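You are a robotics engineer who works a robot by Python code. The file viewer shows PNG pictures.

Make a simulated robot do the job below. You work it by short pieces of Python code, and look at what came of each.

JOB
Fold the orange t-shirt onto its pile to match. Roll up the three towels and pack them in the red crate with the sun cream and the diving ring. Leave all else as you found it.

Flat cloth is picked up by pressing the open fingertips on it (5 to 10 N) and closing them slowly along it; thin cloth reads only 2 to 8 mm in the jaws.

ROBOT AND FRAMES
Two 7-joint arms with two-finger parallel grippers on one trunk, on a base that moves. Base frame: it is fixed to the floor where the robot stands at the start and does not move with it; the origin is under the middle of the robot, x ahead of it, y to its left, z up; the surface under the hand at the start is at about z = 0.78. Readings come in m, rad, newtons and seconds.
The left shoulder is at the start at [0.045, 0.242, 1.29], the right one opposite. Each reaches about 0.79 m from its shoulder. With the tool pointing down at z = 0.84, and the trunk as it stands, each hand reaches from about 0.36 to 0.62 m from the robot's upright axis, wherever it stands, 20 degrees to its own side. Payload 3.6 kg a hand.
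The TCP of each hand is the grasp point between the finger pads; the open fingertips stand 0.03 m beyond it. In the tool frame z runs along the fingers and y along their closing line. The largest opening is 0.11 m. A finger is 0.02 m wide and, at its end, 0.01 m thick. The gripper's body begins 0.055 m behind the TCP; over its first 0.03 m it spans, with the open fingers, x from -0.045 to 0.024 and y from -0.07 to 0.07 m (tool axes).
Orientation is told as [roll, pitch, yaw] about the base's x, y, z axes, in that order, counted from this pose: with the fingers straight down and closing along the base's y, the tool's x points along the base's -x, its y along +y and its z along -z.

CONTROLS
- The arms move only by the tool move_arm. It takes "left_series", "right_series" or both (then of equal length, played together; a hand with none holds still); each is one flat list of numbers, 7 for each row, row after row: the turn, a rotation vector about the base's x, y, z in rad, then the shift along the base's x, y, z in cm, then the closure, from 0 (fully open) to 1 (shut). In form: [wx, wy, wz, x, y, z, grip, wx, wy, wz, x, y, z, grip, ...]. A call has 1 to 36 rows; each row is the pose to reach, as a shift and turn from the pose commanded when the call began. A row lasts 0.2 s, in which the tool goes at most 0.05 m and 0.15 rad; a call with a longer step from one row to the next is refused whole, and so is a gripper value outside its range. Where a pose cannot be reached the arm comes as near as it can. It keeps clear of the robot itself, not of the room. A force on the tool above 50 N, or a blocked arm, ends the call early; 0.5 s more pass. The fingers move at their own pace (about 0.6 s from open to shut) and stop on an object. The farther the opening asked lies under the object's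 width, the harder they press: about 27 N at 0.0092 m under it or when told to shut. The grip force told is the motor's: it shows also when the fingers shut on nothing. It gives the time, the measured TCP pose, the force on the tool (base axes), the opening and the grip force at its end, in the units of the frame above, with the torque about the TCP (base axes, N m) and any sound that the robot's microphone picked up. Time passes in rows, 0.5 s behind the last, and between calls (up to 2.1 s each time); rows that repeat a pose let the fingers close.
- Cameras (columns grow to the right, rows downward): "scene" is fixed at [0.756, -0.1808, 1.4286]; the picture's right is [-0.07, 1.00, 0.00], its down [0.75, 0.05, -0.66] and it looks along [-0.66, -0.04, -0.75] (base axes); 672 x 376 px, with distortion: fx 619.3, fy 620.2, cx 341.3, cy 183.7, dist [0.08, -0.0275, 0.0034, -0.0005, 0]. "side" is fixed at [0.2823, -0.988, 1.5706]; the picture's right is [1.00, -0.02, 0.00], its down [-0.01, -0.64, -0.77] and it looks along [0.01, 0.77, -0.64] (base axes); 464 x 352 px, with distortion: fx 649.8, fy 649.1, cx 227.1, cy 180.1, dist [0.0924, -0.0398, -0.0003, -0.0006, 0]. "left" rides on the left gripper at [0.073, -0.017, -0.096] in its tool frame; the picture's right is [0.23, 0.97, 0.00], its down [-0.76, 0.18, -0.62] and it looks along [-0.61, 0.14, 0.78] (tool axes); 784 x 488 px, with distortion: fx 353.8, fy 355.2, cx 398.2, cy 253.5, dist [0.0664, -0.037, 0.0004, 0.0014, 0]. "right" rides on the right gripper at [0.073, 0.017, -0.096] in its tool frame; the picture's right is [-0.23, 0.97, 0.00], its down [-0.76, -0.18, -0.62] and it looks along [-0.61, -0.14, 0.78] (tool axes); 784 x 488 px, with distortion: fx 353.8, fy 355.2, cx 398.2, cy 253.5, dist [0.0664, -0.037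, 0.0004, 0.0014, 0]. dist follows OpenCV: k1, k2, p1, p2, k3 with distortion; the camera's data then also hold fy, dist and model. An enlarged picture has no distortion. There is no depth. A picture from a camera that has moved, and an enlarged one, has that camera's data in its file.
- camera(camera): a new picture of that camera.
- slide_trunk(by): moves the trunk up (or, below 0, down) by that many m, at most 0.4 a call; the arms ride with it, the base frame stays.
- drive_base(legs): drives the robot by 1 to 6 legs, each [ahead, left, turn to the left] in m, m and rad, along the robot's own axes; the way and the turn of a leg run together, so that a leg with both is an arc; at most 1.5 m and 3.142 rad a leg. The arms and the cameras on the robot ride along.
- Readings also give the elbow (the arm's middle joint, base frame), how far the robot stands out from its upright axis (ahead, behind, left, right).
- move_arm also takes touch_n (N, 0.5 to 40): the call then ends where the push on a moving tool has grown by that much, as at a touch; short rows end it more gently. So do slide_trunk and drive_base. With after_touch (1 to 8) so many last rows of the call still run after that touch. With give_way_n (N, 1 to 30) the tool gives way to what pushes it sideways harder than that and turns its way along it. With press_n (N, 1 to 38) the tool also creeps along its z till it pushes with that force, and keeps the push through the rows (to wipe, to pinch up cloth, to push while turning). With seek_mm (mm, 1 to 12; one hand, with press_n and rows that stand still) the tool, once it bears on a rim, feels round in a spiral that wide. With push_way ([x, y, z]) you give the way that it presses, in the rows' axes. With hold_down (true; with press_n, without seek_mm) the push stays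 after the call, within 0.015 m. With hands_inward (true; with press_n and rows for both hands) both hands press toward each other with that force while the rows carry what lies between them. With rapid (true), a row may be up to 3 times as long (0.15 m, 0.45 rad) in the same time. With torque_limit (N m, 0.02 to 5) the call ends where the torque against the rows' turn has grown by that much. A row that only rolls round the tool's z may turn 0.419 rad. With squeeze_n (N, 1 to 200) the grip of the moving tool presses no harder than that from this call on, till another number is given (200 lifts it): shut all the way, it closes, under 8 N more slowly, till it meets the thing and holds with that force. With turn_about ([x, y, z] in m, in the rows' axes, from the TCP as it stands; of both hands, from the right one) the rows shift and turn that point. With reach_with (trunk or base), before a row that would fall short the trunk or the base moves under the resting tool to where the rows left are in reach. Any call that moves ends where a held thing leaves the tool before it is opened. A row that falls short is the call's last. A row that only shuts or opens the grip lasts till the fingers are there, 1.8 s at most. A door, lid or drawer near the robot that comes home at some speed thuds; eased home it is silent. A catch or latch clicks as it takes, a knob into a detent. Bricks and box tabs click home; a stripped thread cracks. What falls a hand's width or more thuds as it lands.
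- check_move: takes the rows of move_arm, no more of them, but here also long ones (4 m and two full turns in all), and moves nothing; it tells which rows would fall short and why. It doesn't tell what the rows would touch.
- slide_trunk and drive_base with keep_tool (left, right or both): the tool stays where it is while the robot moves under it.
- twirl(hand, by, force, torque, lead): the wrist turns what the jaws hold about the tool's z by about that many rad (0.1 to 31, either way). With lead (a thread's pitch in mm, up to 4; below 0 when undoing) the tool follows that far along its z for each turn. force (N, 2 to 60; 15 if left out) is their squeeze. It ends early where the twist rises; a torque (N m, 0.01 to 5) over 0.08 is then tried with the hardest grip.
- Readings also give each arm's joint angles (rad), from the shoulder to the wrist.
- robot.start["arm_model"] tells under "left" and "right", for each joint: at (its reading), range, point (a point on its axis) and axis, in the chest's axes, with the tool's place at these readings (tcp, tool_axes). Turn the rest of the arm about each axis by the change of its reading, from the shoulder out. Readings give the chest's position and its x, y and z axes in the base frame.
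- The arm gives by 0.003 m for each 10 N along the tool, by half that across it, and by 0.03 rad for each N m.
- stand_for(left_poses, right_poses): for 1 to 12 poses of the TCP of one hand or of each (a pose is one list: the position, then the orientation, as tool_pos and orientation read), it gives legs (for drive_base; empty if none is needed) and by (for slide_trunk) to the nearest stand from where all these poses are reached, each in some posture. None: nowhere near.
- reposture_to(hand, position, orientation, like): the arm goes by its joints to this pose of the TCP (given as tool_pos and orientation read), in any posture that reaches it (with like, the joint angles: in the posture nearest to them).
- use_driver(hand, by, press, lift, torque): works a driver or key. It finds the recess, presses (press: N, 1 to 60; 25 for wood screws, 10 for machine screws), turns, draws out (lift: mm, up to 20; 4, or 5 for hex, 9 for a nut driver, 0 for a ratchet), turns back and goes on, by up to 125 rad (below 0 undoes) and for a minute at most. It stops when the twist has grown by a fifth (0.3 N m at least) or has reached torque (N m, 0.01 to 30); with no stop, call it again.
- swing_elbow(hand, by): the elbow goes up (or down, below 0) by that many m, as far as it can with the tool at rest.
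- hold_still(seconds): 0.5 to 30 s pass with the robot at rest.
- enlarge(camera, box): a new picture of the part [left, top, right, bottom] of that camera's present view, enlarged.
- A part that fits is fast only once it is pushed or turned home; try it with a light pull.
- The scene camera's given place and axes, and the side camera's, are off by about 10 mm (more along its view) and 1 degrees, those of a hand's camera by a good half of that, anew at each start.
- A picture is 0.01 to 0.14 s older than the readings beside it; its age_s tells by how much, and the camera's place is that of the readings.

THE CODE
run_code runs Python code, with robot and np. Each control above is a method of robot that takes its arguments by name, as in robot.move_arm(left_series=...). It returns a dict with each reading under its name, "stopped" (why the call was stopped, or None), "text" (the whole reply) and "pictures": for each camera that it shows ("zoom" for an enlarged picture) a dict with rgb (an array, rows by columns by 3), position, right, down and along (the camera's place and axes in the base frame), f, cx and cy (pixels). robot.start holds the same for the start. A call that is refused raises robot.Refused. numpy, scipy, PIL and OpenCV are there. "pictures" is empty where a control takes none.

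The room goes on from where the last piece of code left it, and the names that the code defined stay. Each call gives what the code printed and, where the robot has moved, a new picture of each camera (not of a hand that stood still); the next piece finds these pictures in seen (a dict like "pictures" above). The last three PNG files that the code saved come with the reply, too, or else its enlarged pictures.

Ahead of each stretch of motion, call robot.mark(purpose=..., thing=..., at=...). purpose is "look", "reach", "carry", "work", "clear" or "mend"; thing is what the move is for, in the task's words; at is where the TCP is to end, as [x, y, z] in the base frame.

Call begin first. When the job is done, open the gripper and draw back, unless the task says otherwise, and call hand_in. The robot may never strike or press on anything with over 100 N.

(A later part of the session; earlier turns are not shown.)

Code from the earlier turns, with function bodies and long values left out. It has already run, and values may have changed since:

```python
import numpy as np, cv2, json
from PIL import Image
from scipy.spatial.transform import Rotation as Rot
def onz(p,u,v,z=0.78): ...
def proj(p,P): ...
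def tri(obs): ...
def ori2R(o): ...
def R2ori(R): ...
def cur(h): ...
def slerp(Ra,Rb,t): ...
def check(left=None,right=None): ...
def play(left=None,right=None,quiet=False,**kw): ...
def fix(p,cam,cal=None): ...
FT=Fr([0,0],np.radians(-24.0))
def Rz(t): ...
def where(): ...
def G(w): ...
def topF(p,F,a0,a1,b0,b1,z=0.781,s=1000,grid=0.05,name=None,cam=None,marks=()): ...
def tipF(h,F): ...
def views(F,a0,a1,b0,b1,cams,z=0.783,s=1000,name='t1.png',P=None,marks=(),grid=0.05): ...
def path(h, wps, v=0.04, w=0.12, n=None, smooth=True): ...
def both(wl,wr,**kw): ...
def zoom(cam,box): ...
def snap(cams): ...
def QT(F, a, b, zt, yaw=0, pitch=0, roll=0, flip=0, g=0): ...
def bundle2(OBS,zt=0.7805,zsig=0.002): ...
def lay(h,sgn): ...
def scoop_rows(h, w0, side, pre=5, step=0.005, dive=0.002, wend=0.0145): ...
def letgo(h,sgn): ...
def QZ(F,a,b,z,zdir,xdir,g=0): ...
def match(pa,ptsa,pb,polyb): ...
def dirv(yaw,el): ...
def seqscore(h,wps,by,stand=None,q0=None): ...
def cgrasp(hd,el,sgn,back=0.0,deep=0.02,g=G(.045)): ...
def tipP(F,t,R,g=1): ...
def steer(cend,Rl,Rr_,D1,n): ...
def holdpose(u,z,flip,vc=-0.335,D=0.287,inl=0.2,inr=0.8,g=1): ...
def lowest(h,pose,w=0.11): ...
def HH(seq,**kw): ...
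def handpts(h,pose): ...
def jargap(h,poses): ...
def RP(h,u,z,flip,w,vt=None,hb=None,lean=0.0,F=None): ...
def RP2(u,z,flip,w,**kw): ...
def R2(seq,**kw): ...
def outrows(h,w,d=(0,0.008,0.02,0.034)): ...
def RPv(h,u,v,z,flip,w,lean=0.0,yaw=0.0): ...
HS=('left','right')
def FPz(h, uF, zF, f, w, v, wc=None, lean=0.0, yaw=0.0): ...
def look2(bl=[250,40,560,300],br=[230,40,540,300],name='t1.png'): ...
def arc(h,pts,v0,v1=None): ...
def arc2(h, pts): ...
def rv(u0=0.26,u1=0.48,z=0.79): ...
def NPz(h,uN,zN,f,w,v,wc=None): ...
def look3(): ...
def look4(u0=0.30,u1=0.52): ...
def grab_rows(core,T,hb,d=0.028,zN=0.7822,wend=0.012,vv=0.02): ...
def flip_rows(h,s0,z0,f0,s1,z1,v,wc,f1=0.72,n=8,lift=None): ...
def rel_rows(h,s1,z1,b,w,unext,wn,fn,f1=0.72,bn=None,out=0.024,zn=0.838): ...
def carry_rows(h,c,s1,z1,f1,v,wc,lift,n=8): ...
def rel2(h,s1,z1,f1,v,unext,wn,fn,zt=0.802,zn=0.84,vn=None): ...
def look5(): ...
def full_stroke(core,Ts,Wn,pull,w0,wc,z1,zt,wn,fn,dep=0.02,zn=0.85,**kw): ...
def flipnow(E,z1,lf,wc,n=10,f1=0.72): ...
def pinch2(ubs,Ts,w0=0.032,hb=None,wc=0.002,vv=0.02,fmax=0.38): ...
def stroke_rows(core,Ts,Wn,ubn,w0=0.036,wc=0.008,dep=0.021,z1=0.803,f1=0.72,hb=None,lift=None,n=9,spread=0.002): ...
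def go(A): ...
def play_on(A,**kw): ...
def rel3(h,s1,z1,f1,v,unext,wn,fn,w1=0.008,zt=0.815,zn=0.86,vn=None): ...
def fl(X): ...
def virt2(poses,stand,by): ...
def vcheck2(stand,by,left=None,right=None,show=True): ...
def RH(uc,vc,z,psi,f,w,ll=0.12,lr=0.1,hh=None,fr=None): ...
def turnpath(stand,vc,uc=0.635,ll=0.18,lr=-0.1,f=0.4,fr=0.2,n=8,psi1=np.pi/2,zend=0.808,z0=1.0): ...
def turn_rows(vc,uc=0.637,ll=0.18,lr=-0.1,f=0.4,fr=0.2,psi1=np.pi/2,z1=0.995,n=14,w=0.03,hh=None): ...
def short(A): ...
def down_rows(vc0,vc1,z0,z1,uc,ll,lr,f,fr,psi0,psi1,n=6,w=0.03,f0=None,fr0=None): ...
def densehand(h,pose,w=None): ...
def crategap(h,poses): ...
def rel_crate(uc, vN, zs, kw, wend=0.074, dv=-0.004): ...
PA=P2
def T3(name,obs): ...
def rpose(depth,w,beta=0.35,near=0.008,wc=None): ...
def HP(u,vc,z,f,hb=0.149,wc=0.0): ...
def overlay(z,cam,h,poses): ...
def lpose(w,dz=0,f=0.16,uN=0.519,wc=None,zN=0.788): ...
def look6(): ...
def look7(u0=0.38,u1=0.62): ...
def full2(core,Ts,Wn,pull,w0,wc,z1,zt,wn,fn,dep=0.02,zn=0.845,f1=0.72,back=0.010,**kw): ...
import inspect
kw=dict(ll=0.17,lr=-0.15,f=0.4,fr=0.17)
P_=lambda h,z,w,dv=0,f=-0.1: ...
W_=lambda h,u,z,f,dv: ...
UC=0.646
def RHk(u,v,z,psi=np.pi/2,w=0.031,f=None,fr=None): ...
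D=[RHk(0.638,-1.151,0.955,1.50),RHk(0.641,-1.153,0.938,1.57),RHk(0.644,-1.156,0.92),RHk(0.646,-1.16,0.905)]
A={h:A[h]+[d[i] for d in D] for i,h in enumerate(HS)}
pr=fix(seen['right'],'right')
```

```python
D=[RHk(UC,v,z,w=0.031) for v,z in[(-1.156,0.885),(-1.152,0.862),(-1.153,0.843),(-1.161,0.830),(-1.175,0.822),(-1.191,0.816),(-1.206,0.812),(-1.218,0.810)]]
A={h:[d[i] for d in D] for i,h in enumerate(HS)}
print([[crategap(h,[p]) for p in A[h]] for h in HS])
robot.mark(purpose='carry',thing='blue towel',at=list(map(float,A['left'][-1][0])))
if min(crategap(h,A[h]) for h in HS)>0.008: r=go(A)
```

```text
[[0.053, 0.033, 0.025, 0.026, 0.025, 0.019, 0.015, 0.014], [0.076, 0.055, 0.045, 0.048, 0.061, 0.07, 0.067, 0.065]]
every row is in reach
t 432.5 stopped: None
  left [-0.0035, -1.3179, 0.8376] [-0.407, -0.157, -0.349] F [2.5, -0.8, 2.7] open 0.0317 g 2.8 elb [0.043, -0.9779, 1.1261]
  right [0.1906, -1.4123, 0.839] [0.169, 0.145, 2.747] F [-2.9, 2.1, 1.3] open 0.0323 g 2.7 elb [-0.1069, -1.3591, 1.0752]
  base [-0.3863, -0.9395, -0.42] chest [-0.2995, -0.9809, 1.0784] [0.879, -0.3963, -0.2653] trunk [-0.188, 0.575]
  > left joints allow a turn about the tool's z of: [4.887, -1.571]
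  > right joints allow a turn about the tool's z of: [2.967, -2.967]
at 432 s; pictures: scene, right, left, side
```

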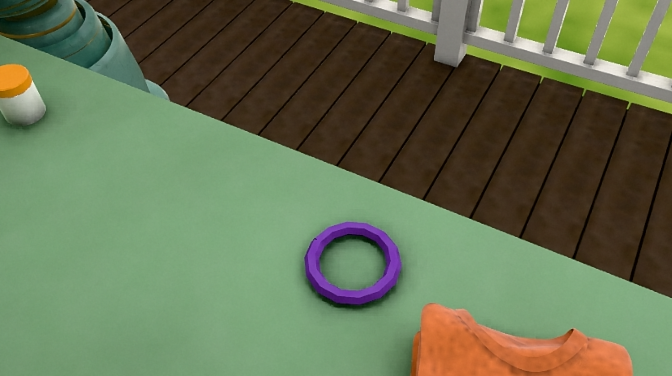

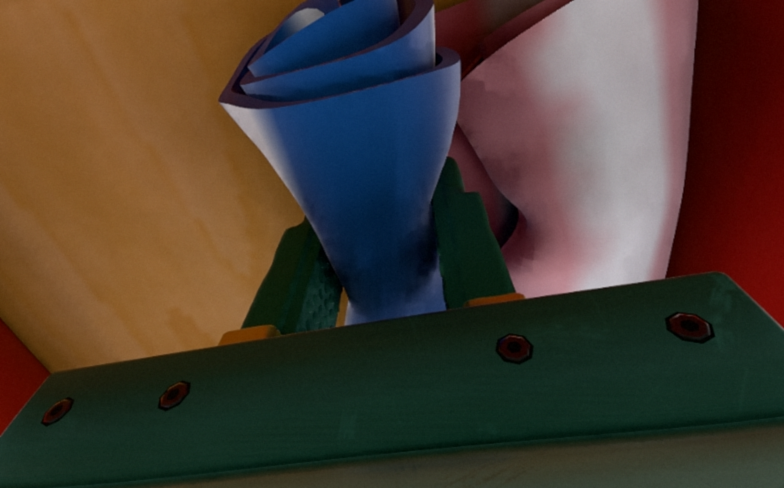

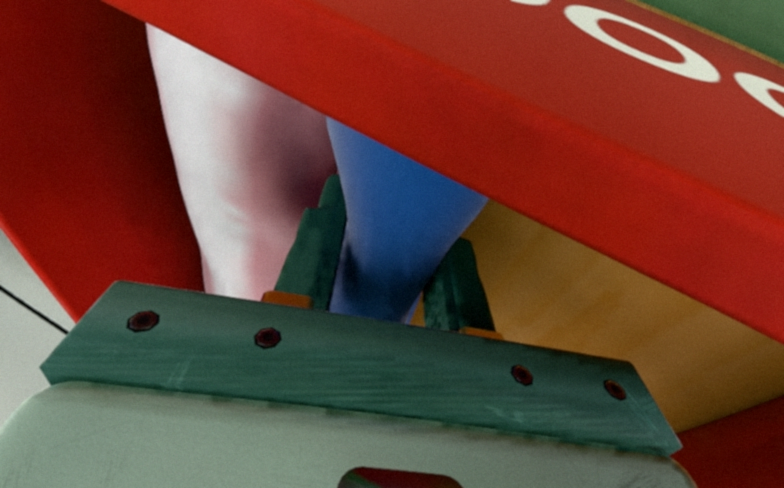

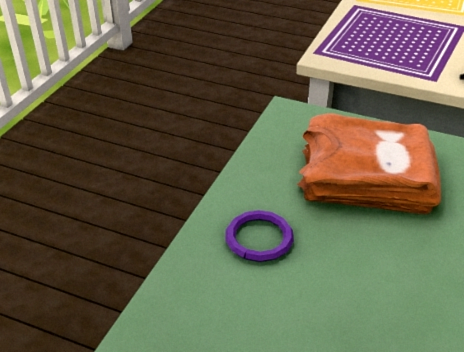

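```python
A=rel_crate(UC,-1.233,(0.816,0.8126),kw,wend=0.076,dv=-0.003)
X=[RH(0.640,-1.175,0.915,1.50,0.2,0.08,0.17,-0.13,fr=0.12),RH(0.632,-1.160,0.945,1.40,0.2,0.075,0.16,-0.10,fr=0.12),RH(0.62,-1.14,0.97,1.28,0.2,0.07,0.15,-0.07,fr=0.12)]
A={h:A[h]+[x[i] for x in X] for i,h in enumerate(HS)}
print([[crategap(h,[p]) for p in A[h]] for h in HS])
robot.mark(purpose='clear',thing='blue towel',at=list(map(float,A['left'][-1][0])))
if min(crategap(h,A[h]) for h in HS)>0.008: r=go(A)
```

```text
[[0.015, 0.018, 0.022, 0.037, 0.052, 0.066, 0.07, 0.078, 0.079], [0.065, 0.066, 0.068, 0.08, 0.088, 0.094, 0.099, 0.111, 0.121]]
every row is in reach
t 435.4 stopped: None
  left [0.0207, -1.2167, 0.9989] [-0.199, -0.145, -0.686] F [-0.4, -0.9, 0.8] open 0.0701 g 0.0 elb [0.0729, -0.886, 1.2071]
  right [0.1857, -1.3597, 1.0005] [0.124, 0.077, 2.442] F [-0.7, 0.4, 0.2] open 0.0699 g 0.1 elb [-0.0979, -1.3109, 1.1538]
  base [-0.3863, -0.9396, -0.42] chest [-0.2996, -0.9816, 1.0779] [0.8787, -0.3962, -0.2662] trunk [-0.188, 0.575]
  > left joints allow a turn about the tool's z of: [5.411, -1.92]
  > right joints allow a turn about the tool's z of: [2.967, -2.967]
at 435 s; pictures: scene, right, left, side
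```

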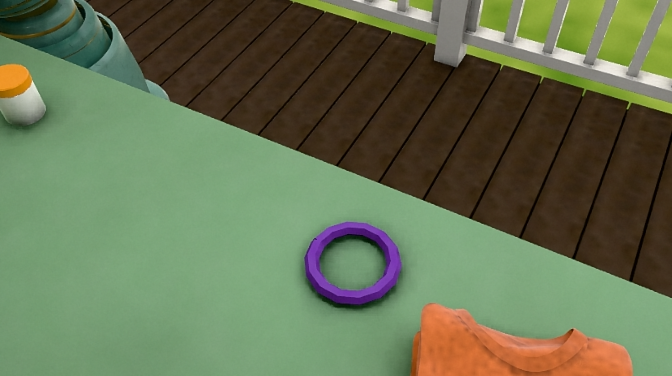

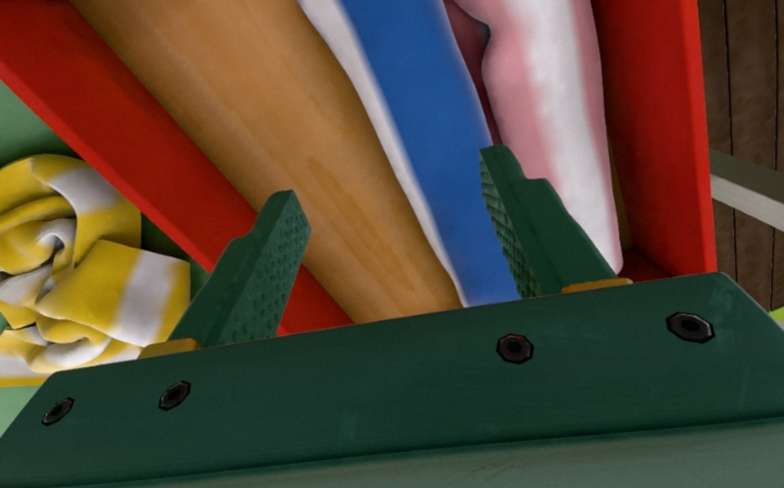

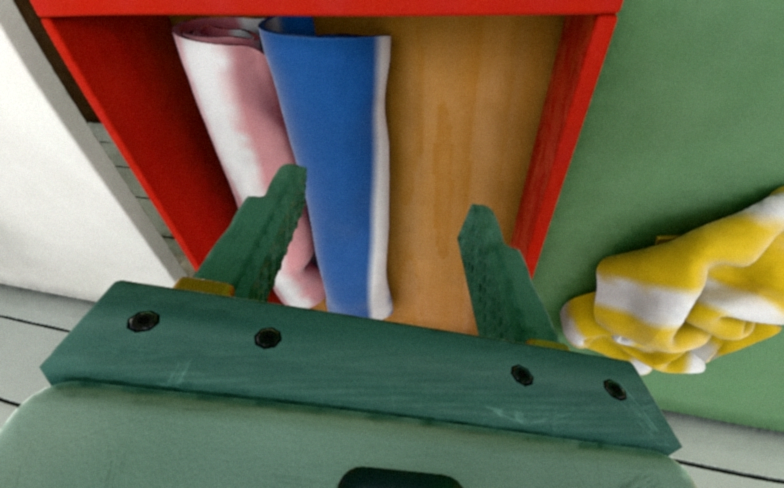

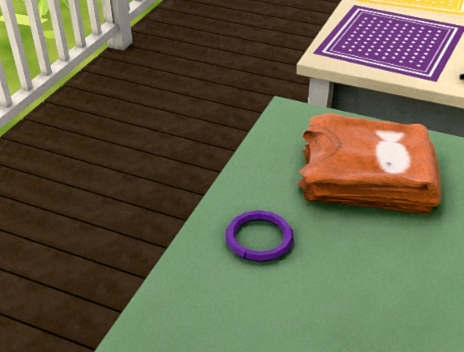

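```python
views(FT,0.44,0.90,-1.37,-1.0,['left','right'],z=0.805,s=1500,name='t1.png',grid=0.05)
look2([160,0,420,110],[0,140,220,400],'t2.png')
a=zoom('left',[540,170,784,390]);Image.fromarray(a['rgb']).save('t3.png')
```

```text
at 435 s; pictures: t1.png, t2.png, t3.png
```

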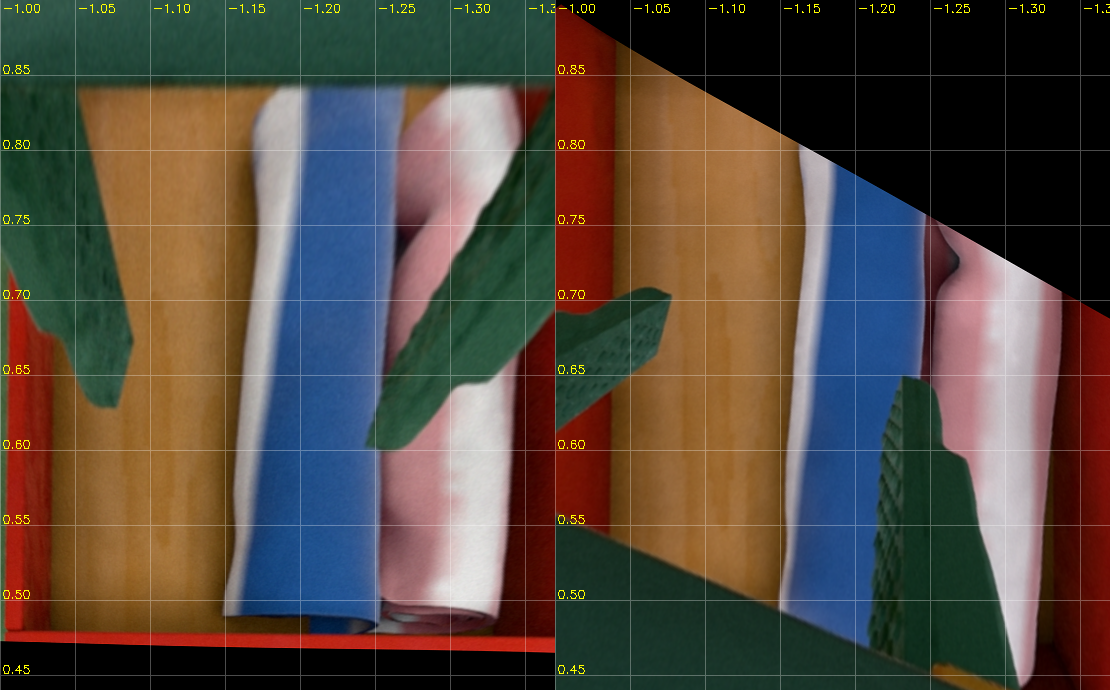

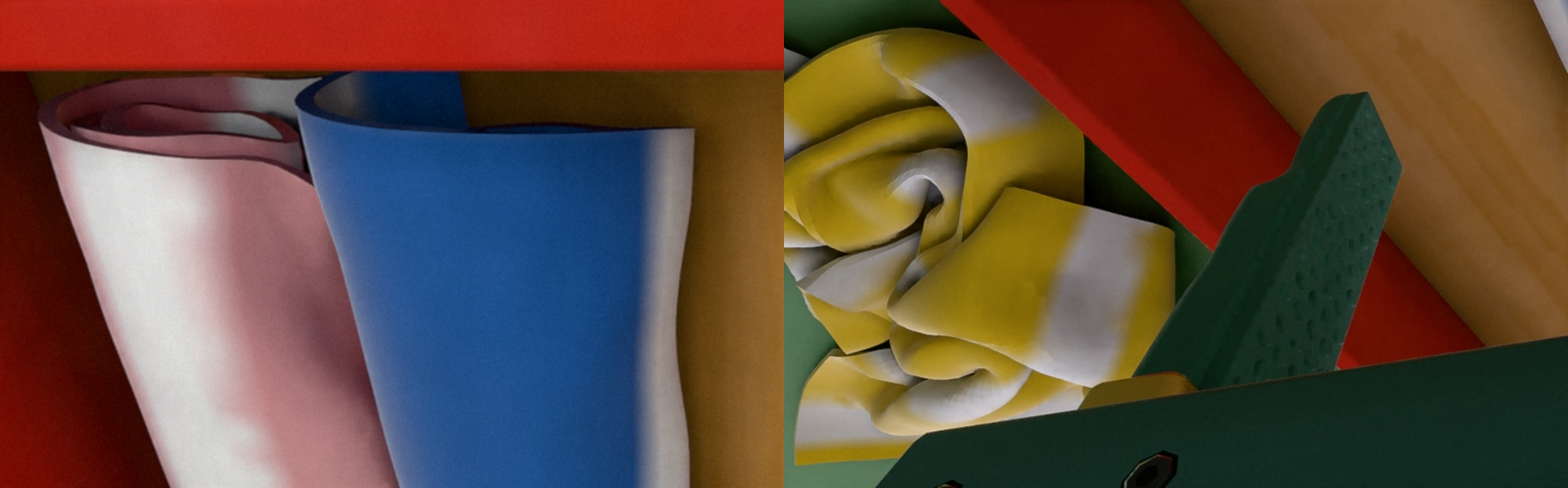

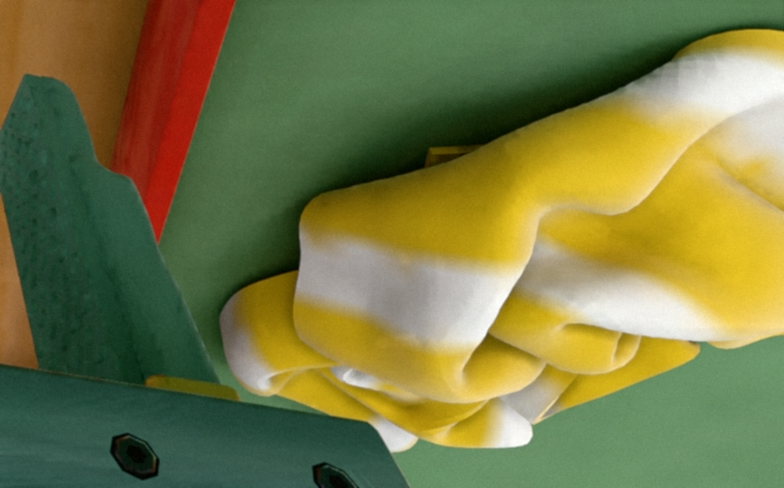

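```python
za=fix(a,'left')
print('peeping corner',fl(onz(za,428,149,0.784)),fl(onz(za,480,147,0.784)),fl(onz(za,426,165,0.784)))
print('free corner?',fl(onz(za,700,345,0.784)),fl(onz(za,540,420,0.784)))
views(FT,0.52,0.94,-1.02,-0.60,['left','right'],z=0.79,s=1700,name='t1.png',grid=0.05)
b=zoom('left',[630,215,710,265]);Image.fromarray(b['rgb']).save('t2.png')
```

```text
peeping corner [ 0.664 -0.905  0.784] [ 0.66  -0.887  0.784] [ 0.673 -0.902  0.784]
free corner? [ 0.765 -0.749  0.784] [ 0.844 -0.779  0.784]
at 435 s; pictures: t1.png, t2.png
```

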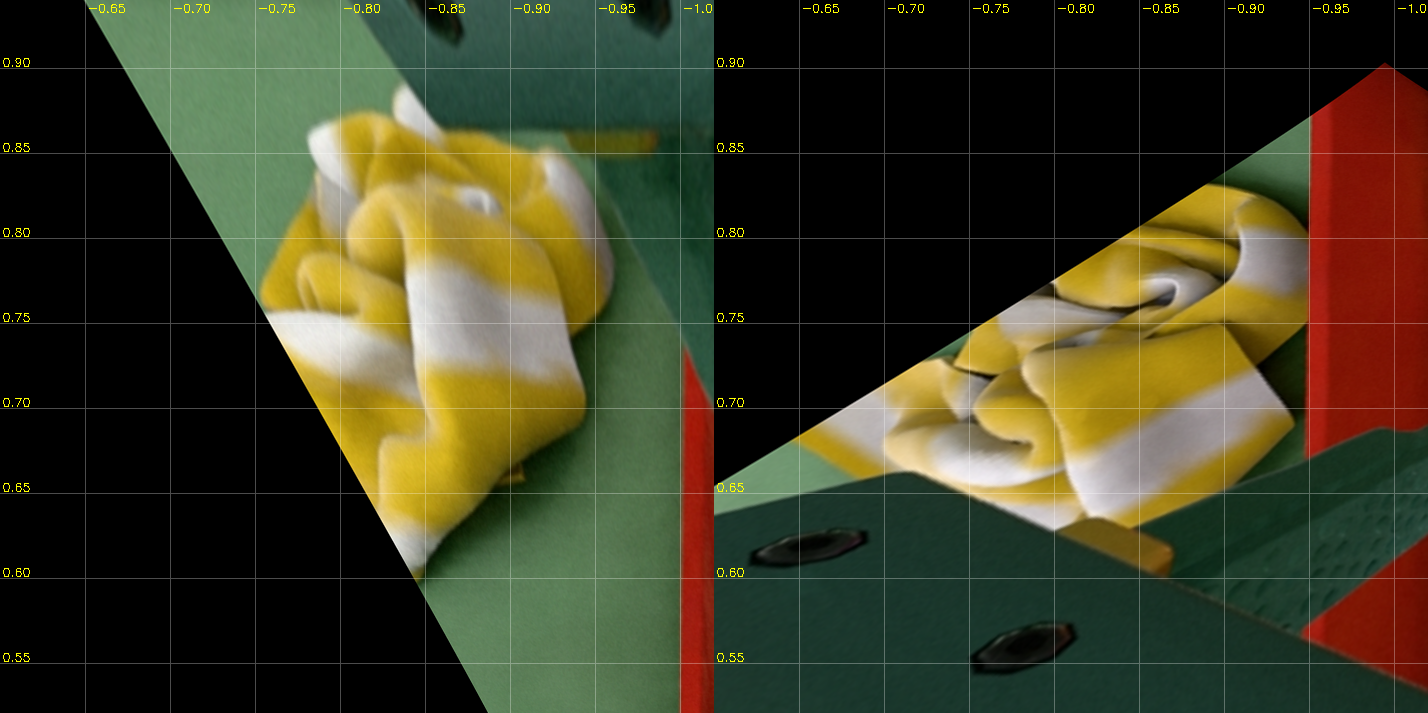

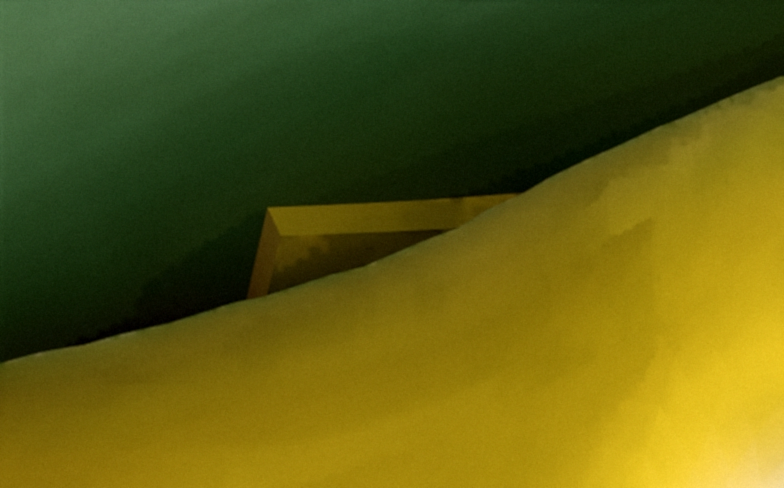

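```python
PSI=-0.72
FY=type(FT)(FT.w(0.712,-0.671,0)[:2],FT.th+PSI)
def YP(a,b,z,f,w,lean=0.0): return QT(FY,a,b,z,-np.pi/2,-lean,flip=f,g=G(w))
hov=YP(0.0,-0.022,0.885,-0.16,0.036)
gr=YP(0.005,-0.022,0.785,-0.16,0.036)
A=both([QT(FT,0.60,-0.92,0.985,-1.1,-0.08,flip=0.0,g=G(0.06)),QT(FT,0.665,-0.75,0.95,-1.9,0,flip=-0.08,g=G(0.045)),hov],[RPv('right',0.50,-1.22,1.01,-0.1,0.06)],v=0.04,w=0.13)
print(len(A['left']),short({'left':A['left']+[gr],'right':A['right']+[A['right'][-1]]}))
print([crategap(h,A[h]) for h in HS])
```

```text
16 every row is in reach
[0.076, 0.117]
at 435 s; pictures: scene, side
```

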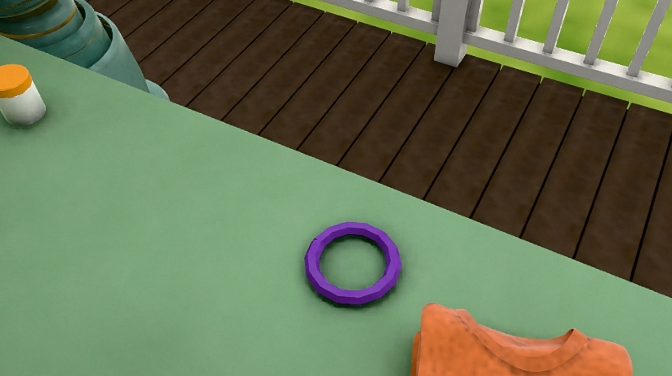

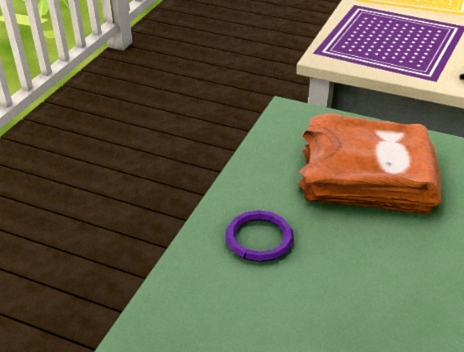

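```python
robot.mark(purpose='reach',thing='yellow towel',at=list(map(float,gr[0])))
r=go(A)
P=snap(['left'])
Image.fromarray(topF(P['left'],FY,-0.08,0.16,-0.22,0.06,z=0.784,s=2600,grid=0.02,cam='left')).save('t1.png')
```

```text
every row is in reach
t 439.9 stopped: None
  left [0.3553, -0.9073, 0.9148] [0.157, -0.002, -2.709] F [-0.5, -0.7, 0.0] open 0.036 g 0.0 elb [0.1218, -0.7, 1.047]
  right [-0.0431, -1.3161, 1.0405] [-0.101, 0.0, 1.155] F [-0.3, 0.1, -0.5] open 0.061 g 0.1 elb [-0.288, -1.4839, 1.187]
  base [-0.3863, -0.9396, -0.42] chest [-0.2989, -0.9816, 1.077] [0.8785, -0.3962, -0.2671] trunk [-0.188, 0.575]
  > left joints allow a turn about the tool's z of: [1.92, -4.538]
  > right joints allow a turn about the tool's z of: [1.396, -5.061]
at 440 s; pictures: scene, right, left, side, t1.png
```

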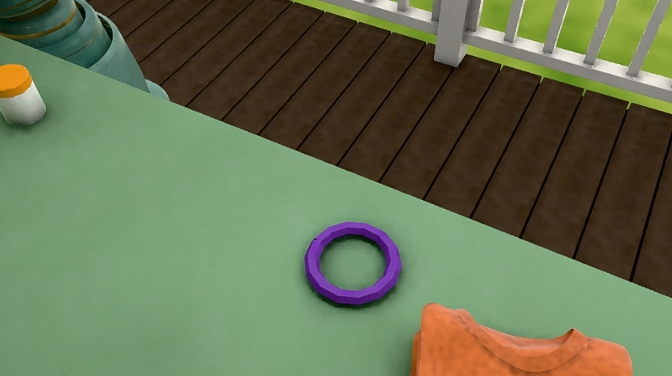

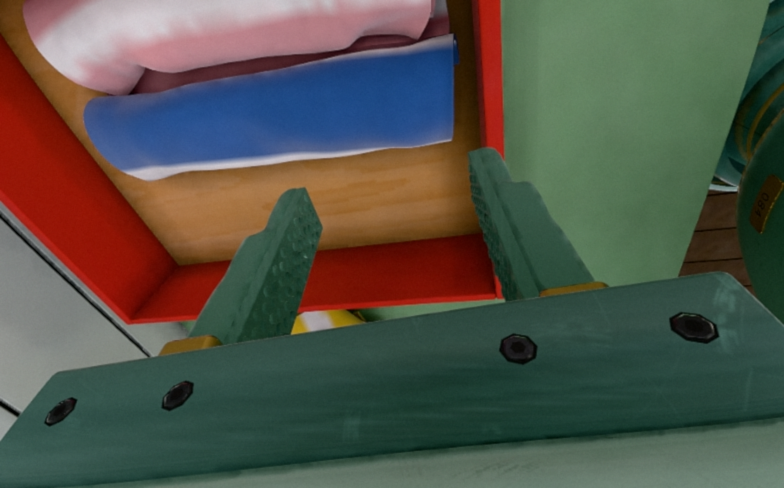

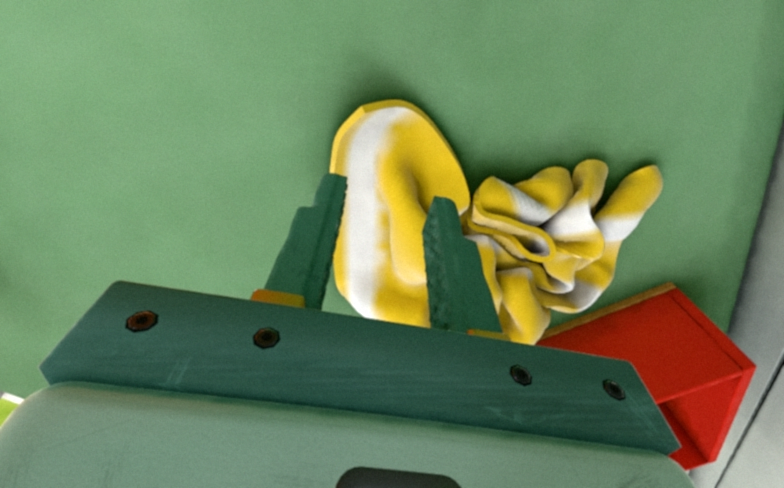

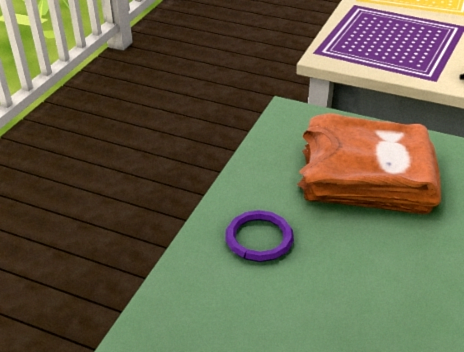

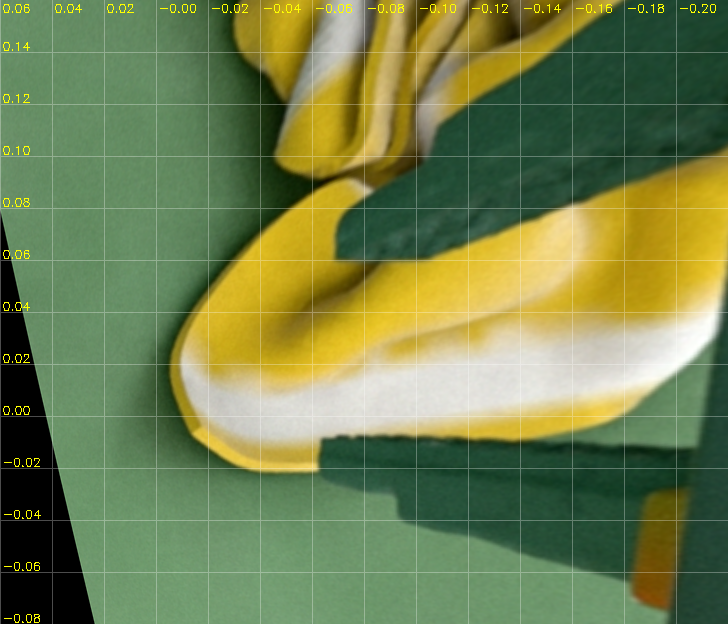

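```python
zc=zoom('left',[290,70,490,220]);Image.fromarray(zc['rgb']).save('t1.png')
zd=zoom('left',[280,80,700,350]);Image.fromarray(zd['rgb']).save('t2.png')
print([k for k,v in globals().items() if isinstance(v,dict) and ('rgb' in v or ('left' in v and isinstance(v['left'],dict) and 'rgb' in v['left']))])
```

```text
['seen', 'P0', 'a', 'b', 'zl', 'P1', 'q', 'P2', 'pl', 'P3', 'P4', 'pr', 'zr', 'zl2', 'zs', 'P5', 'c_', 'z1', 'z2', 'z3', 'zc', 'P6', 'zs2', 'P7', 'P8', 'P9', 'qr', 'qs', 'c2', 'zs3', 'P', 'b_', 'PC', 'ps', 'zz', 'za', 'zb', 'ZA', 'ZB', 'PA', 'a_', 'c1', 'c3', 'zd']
at 440 s; pictures: t1.png, t2.png
```

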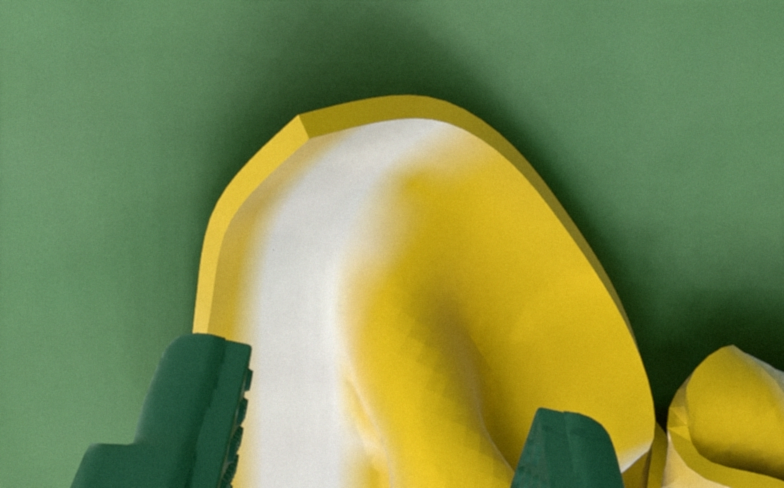

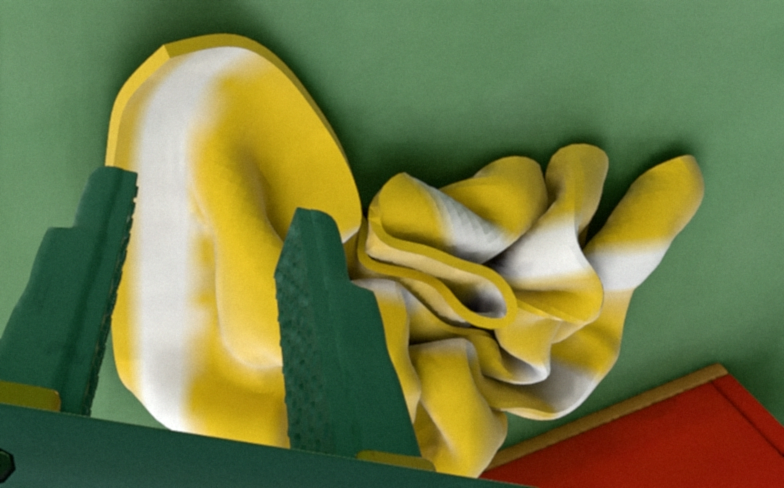

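```python
def camat(h,pos,ori):
    R=ori2R(ori);s=-1 if h=='left' else 1
    p=dict(seen[h]);Rn=cur(h)[1];pn=cur(h)[0]
    p['position']=np.array(pos)+R@Rn.T@(np.array(seen[h]['position'])-pn)
    for k in('right','down','along'): p[k]=R@Rn.T@np.array(seen[h][k])
    return fix(p,h)
pro=camat('right',[0.1857,-1.3597,1.0005],[0.124,0.077,2.442])
px=proj(pro,np.array([FT.w(0.682,-0.647,0.79)]))[0];print(px)
zcf=fix(zc,'left')
X=T3('corner',[(pro,*px),(zcf,301,116)])
print(FY.l(FT.w(*X)))
for z in(0.785,0.80,0.815,0.83,0.845): print(z,fl(onz(zcf,301,116,z)),fl(onz(pro,*px,z)))
for k in ['PA','PC','ZA','ZB','za','zb','zz','P9','P8','c1','c3','a_','b_']:
    v=globals()[k];v=v if 'rgb' in v else v.get('left',v.get('right'));print(k,fl(np.array(v['position'])),v['rgb'].shape)
```

```text
[ -0.66676747 386.53233312]
corner [ 0.694 -0.672  0.804] [0.0072, 0.0072]
[-0.01305234 -0.01304471]
0.785 [ 0.699 -0.677  0.785] [ 0.68  -0.638  0.785]
0.8 [ 0.7   -0.672  0.8  ] [ 0.685 -0.665  0.8  ]
0.815 [ 0.702 -0.668  0.815] [ 0.69  -0.691  0.815]
0.83 [ 0.704 -0.663  0.83 ] [ 0.694 -0.717  0.83 ]
0.845 [ 0.705 -0.658  0.845] [ 0.699 -0.743  0.845]
PA [ 0.454 -0.686  1.165] (488, 784, 3)
PC [ 0.419 -0.885  1.177] (488, 784, 3)
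ZA [ 0.454 -0.686  1.165] (488, 784, 3)
ZB [ 0.454 -0.686  1.165] (488, 784, 3)
za [ 0.426 -1.072  1.091] (488, 784, 3)
zb [ 0.454 -0.686  1.165] (488, 784, 3)
zz [ 0.421 -0.875  1.184] (488, 784, 3)
P9 [0.452 0.412 1.095] (488, 784, 3)
P8 [0.363 0.3   1.179] (488, 784, 3)
c1 [ 0.458 -0.471  1.174] (488, 784, 3)
c3 [ 0.518 -1.029  1.172] (488, 784, 3)
a_ [ 0.456 -0.679  1.173] (488, 784, 3)
b_ [ 0.456 -0.679  1.173] (488, 784, 3)
at 440 s; pictures: none, as the robot has not moved
```

```python
ims=[]
for k,cam in [('PA','left'),('PC','left'),('PC','right'),('c3','left'),('PA','right')]:
    v=globals()[k]
    if 'rgb' not in v:
        if cam not in v: continue
        v=v[cam]
    q_=fix(v,cam);px=proj(q_,np.array([FT.w(0.70,-0.672,0.80)]))[0];print(k,cam,px,fl(np.array(v['position'])))
    if 0<px[0]<784 and 0<px[1]<488:
        x0,y0=int(px[0])-70,int(px[1])-70
        im=np.array(Image.fromarray(v['rgb']).crop((x0,y0,x0+140,y0+140)).resize((560,560),Image.BICUBIC));cv2.drawMarker(im,(280,280),(255,0,0),cv2.MARKER_CROSS,14,1);ims.append(im);print('  shown',x0,y0)
if ims: Image.fromarray(np.hstack(ims)).save('t1.png')
```

```text
PA left [674.77114492  34.14268722] [ 0.454 -0.686  1.165]
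  shown 604 -36
PC left [-10000. -10000.] [ 0.419 -0.885  1.177]
PC right [304.08439255 361.89742015] [ 0.419 -1.271  1.178]
  shown 234 291
c3 left [-315.3195123  1028.40884752] [ 0.518 -1.029  1.172]
PA right [340.09442678 376.44797582] [ 0.52  -1.243  1.175]
  shown 270 306
at 440 s; pictures: t1.png
```

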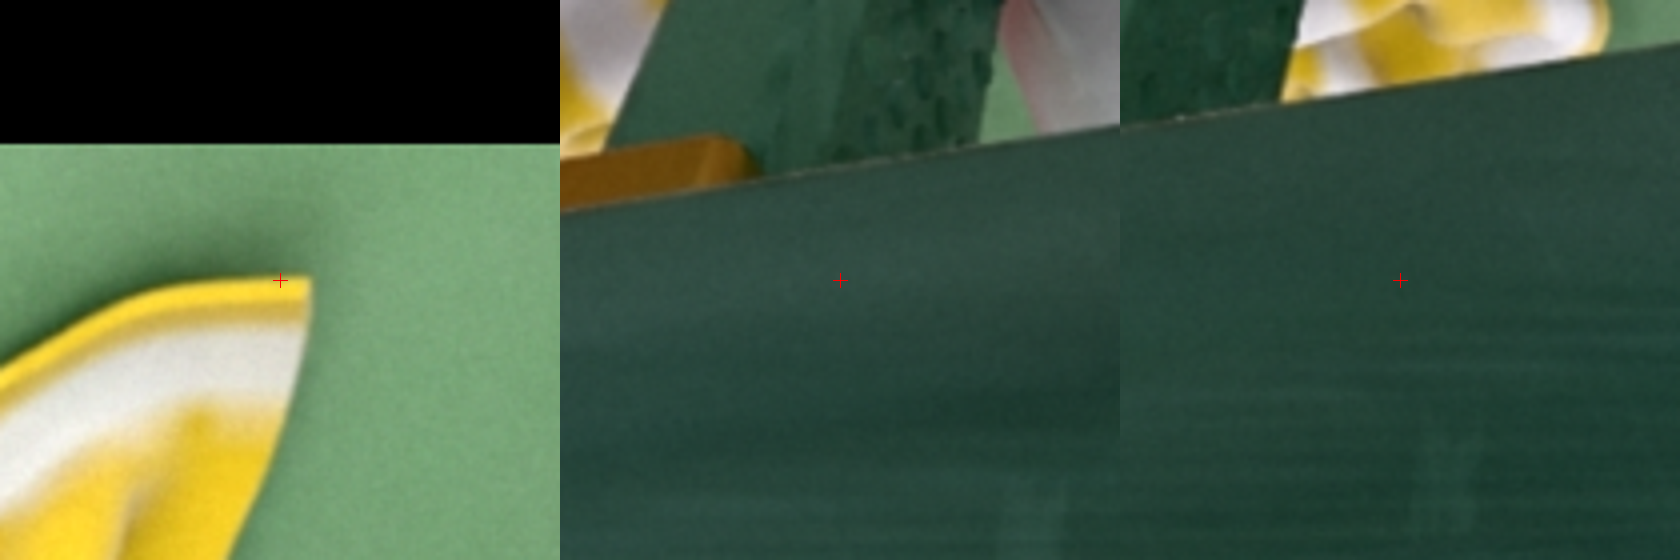

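```python
pa=fix(PA['left'],'left')
X=T3('corner',[(pa,681.5,34),(zcf,301,116)]);print(FY.l(FT.w(*X)))
# short edge: match points of the present view against the edge curve of the old one
old=np.array([[681.5,34],[670,34],[658,35],[646,36.5],[636,39],[626,44],[616,50],[604,57]])
t=np.linspace(0,len(old)-1,200);oc=np.c_[np.interp(t,range(len(old)),old[:,0]),np.interp(t,range(len(old)),old[:,1])]
for px in[(270,150),(240,180),(215,215),(205,270),(200,325)]:
    res=[tri([(pa,*o),(zcf,*px)]) for o in oc];i=int(np.argmin([r_[1][0] for r_ in res]));Xe=res[i][0]
    print(px,fl(Xe),np.round(FY.l(Xe),3),res[i][1],oc[i].round(0))
Image.fromarray(np.array(Image.fromarray(PA['left']['rgb']).crop((520,0,740,200)).resize((880,800),Image.BICUBIC))).save('t1.png')
```

```text
corner [ 0.701 -0.67   0.807] [0.0002, 0.0002]
[-0.00850006 -0.00678357]
(270, 150) [ 0.693 -0.673  0.807] [-0.013 -0.013] [0.0, 0.0] [672.  34.]
(240, 180) [ 0.685 -0.676  0.802] [-0.017 -0.021] [0.0, 0.0] [658.  35.]
(215, 215) [ 0.679 -0.677  0.808] [-0.021 -0.026] [0.0, 0.0] [655.  35.]
(205, 270) [ 0.667 -0.692  0.789] [-0.02  -0.046] [0.0, 0.0] [621.  47.]
(200, 325) [ 0.658 -0.703  0.786] [-0.019 -0.059] [0.0, 0.0] [604.  57.]
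at 440 s; pictures: t1.png
```

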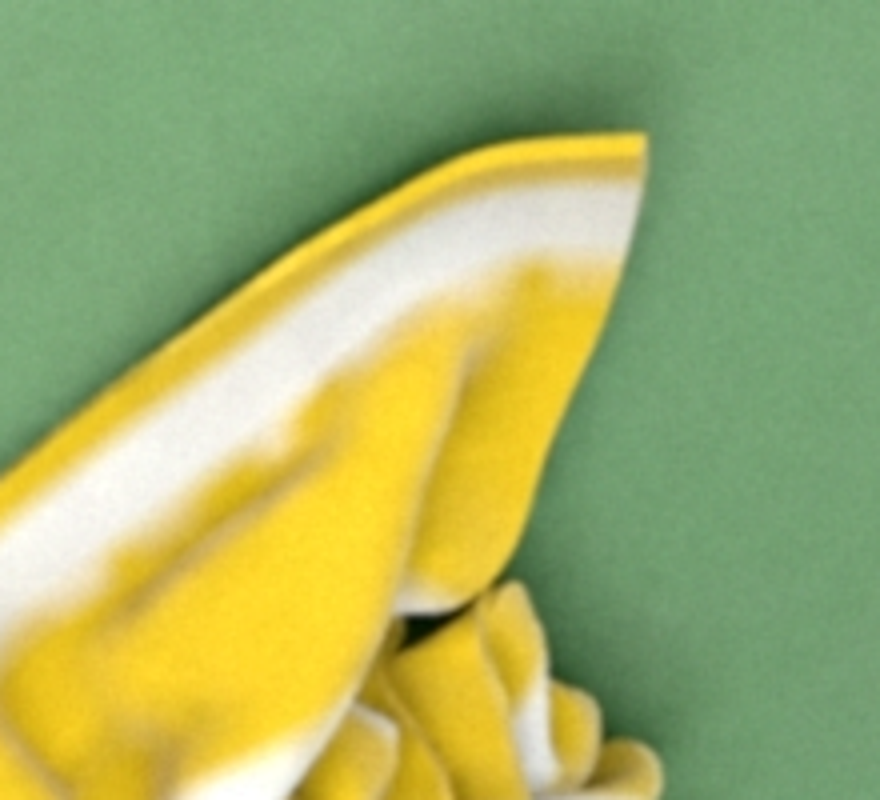

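```python
def YF(aF,b,zF,f,w,wc=None): return YP(aF-w/2*np.cos(f),b,zF+w/2*np.sin(f),f,w if wc is None else wc)
bq=-0.028
L=path('left',[YF(0.001,bq,0.825,-0.16,0.036),YF(0.001,bq,0.788,-0.16,0.036)],v=0.022)
L+=[YF(0.001,bq,0.788,-0.16,w,wc) for w,wc in[(0.029,None),(0.022,None),(0.015,None),(0.009,0.008),(0.006,0.0),(0.006,0.0)]]
robot.mark(purpose='reach',thing='yellow towel',at=list(map(float,L[-1][0])))
c=check(left=L)
if 'every row' in c['text']: r=play(left=L)
zc=zoom('left',[280,90,500,260]);Image.fromarray(zc['rgb']).save('t1.png')
```

```text
every row is in reach
t 442.2 stopped: None
  left [0.3489, -0.909, 0.8191] [0.163, 0.0, -2.71] F [-1.0, 0.2, 4.3] open 0.0032 g 21.0 elb [0.1139, -0.6951, 1.002]
  right [-0.0434, -1.3161, 1.0405] [-0.101, 0.0, 1.155] F [0.0, 0.2, -0.2] open 0.061 g 0.0 elb [-0.2879, -1.484, 1.188]
  base [-0.3863, -0.9396, -0.42] chest [-0.2997, -0.9814, 1.078] [0.8789, -0.3962, -0.2656] trunk [-0.188, 0.575]
  > left joints allow a turn about the tool's z of: [1.571, -4.538]
at 442 s; pictures: scene, left, side, t1.png
```

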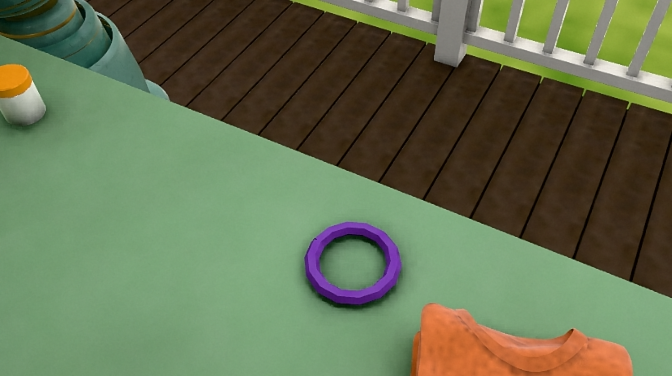

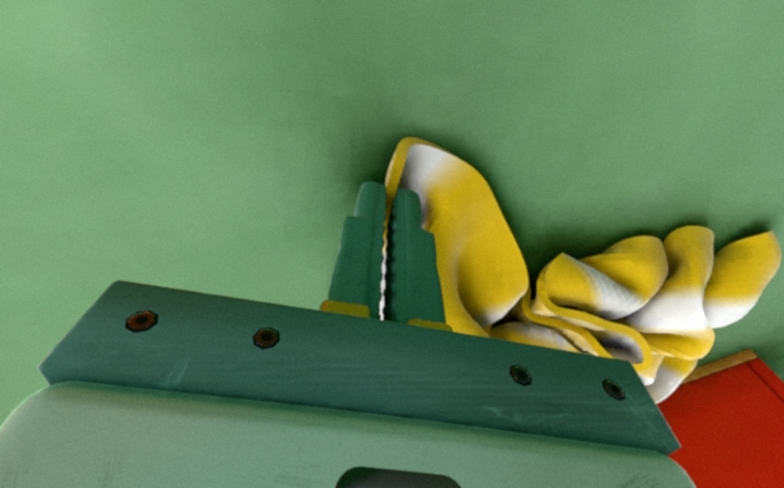

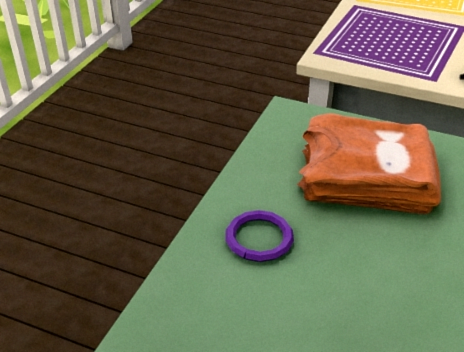

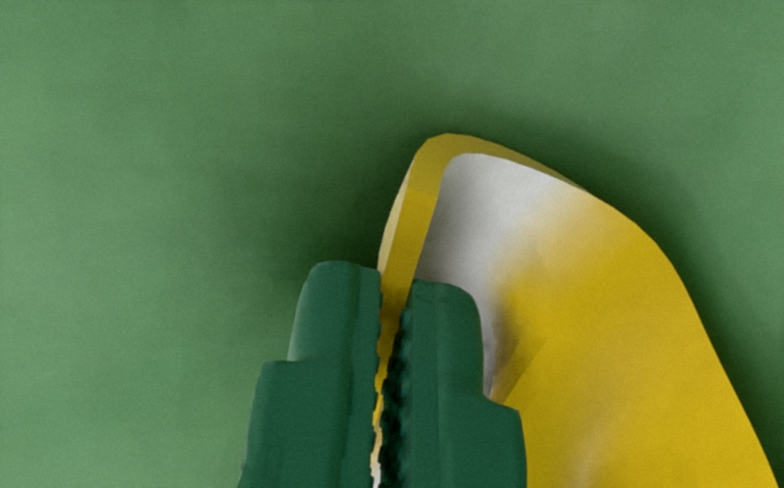

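```python
Rh=QZ(FT,0,0,0,[1,-.1,0],[0,0,1])[1];R0=cur('left')[1]
print(Rot.from_matrix(Rh@R0.T).magnitude())
for end in [(0.60,-0.88,1.2),(0.58,-0.90,1.2),(0.62,-0.86,1.2)]:
    W=[tipP(FT,(0.69,-0.70,0.86),slerp(R0,Rh,0.08)),tipP(FT,(0.665,-0.77,1.0),slerp(R0,Rh,0.42)),tipP(FT,end,Rh)]
    L=path('left',W,v=0.035,w=0.13)
    print(end,len(L),short({'left':L}),seqscore('left',W,-0.222))
```

```text
1.7183947491871416
(0.6, -0.88, 1.2) 33 every row is in reach ([(0.0, 0.95, 0.215), (0.0, 0.55, 0.225), (0.0, 0.14, 0.163)], array([ 2.08,  0.78, -1.25,  2.37,  1.08, -1.9 , -1.16]))
(0.58, -0.9, 1.2) 33 every row is in reach ([(0.0, 0.95, 0.215), (0.0, 0.55, 0.225), (0.0, 0.11, 0.14)], array([ 2.16,  0.72, -1.31,  2.41,  1.18, -2.03, -1.02]))
(0.62, -0.86, 1.2) 33 every row is in reach ([(0.0, 0.95, 0.215), (0.0, 0.55, 0.225), (0.0, 0.19, 0.187)], array([ 2.02,  0.84, -1.21,  2.32,  1.  , -1.77, -1.29]))
at 442 s; pictures: scene, side
```

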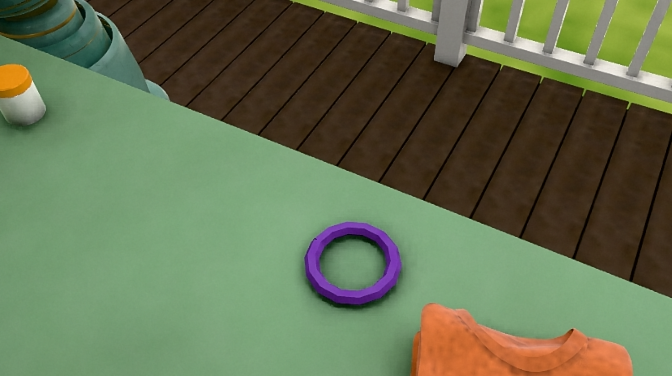

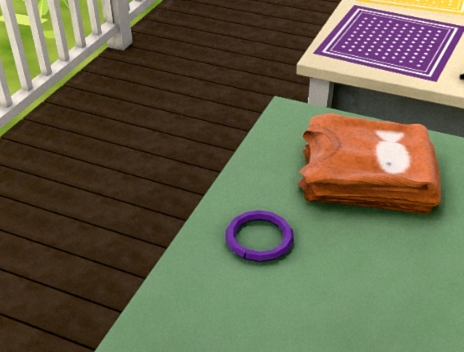

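```python
print(tipF('left',FT))
W=[tipP(FT,(0.69,-0.70,0.86),slerp(R0,Rh,0.08)),tipP(FT,(0.665,-0.77,1.0),slerp(R0,Rh,0.42)),tipP(FT,(0.62,-0.86,1.2),Rh)]
L=path('left',W,v=0.035,w=0.13);print(len(L))
for p,R,g in L[::2]: print(fl(p+0.03*R[:,2]),np.round(Rz(-FT.th)@R[:,2],2),np.round(Rz(-FT.th)@R[:,0],2),g)
```

```text
[ 0.68744735 -0.69032362  0.78917245]
33
[ 0.687 -0.691  0.793] [-0.03 -0.08 -1.  ] [-0.16 -0.98  0.08] 1.0
[ 0.687 -0.693  0.799] [-0.01 -0.11 -0.99] [ 0.09 -0.99  0.11] 1.0
[ 0.688 -0.695  0.806] [ 0.01 -0.13 -0.99] [ 0.34 -0.93  0.13] 1.0
[ 0.688 -0.696  0.813] [ 0.04 -0.15 -0.99] [ 0.56 -0.81  0.15] 1.0
[ 0.688 -0.698  0.82 ] [ 0.08 -0.16 -0.98] [ 0.75 -0.64  0.16] 1.0
[ 0.689 -0.699  0.827] [ 0.11 -0.16 -0.98] [ 0.89 -0.43  0.17] 1.0
[ 0.689 -0.699  0.834] [ 0.14 -0.16 -0.98] [ 0.97 -0.18  0.17] 1.0
[ 0.69  -0.7    0.841] [ 0.18 -0.14 -0.97] [0.98 0.07 0.17] 1.0
[ 0.69  -0.7    0.848] [ 0.2  -0.12 -0.97] [0.93 0.32 0.15] 1.0
[ 0.69  -0.7    0.854] [ 0.22 -0.09 -0.97] [0.82 0.55 0.14] 1.0
[ 0.687 -0.707  0.874] [ 0.26 -0.05 -0.96] [0.69 0.7  0.16] 1.0
[ 0.678 -0.735  0.931] [ 0.46  0.02 -0.89] [0.7  0.61 0.38] 1.0
[ 0.667 -0.765  0.991] [ 0.64  0.05 -0.76] [0.65 0.5  0.58] 1.0
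[ 0.656 -0.789  1.045] [ 0.8   0.06 -0.6 ] [0.54 0.37 0.75] 1.0
[ 0.646 -0.812  1.096] [ 0.91  0.03 -0.41] [0.39 0.24 0.89] 1.0
[ 0.634 -0.836  1.148] [ 0.98 -0.02 -0.21] [0.21 0.11 0.97] 1.0
[ 0.62 -0.86  1.2 ] [ 1.  -0.1  0. ] [-0. -0.  1.] 1.0
at 442 s; pictures: none, as the robot has not moved
```

```python
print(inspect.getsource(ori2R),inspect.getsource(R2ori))
import types
used={}
def names(co):
    s=set(co.co_names)
    for c_o in co.co_consts:
        if isinstance(c_o,types.CodeType): s|=names(c_o)
    return s
for nm_ in 'Kd ray onz proj tri top ori2R R2ori upd cur brief rows_from slerp check play fix fkc chest Rz virt vcheck ik chest_at clear_ marg sols track leg_to where drive G topF tipF fl views path both zoom snap chain chain2 QT HP QZ dirv seqscore tipP steer lowest handpts jargap RPv FPz NPz look2 rv pinch2 rel2 stroke_rows play_on flipnow go rel3 RH turnpath virt2 vcheck2 turn_rows short densehand crategap rel_crate T3 overlay full2'.split():
    for g_n in names(globals()[nm_].__code__):
        if g_n in globals() and not callable(globals()[g_n]) and not isinstance(globals()[g_n],types.ModuleType): used.setdefault(g_n,[]).append(nm_)
print({k_:v_[:4] for k_,v_ in used.items()})
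R0=np.diag([-1.,1.,-1.])
print(tipF('left',FT),np.round(Rz(-FT.th)@cur('left')[1],2))
```

```text
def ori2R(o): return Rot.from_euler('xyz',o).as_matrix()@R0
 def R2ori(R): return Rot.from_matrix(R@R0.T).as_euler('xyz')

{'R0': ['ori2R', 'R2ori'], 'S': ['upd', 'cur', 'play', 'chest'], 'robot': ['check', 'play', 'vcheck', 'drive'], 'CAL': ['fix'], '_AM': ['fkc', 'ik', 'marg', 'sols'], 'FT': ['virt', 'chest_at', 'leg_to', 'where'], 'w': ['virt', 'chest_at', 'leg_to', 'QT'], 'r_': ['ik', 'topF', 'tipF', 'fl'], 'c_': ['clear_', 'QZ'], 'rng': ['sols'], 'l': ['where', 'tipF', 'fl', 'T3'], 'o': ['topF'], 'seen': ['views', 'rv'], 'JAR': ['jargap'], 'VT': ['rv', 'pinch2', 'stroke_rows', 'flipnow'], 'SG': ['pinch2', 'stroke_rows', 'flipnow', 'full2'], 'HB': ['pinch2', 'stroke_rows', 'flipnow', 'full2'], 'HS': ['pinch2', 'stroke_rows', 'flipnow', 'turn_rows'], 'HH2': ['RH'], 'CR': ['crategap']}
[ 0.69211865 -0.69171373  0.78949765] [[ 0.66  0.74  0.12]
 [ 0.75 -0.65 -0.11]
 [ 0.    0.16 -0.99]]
at 442 s; pictures: none, as the robot has not moved
```

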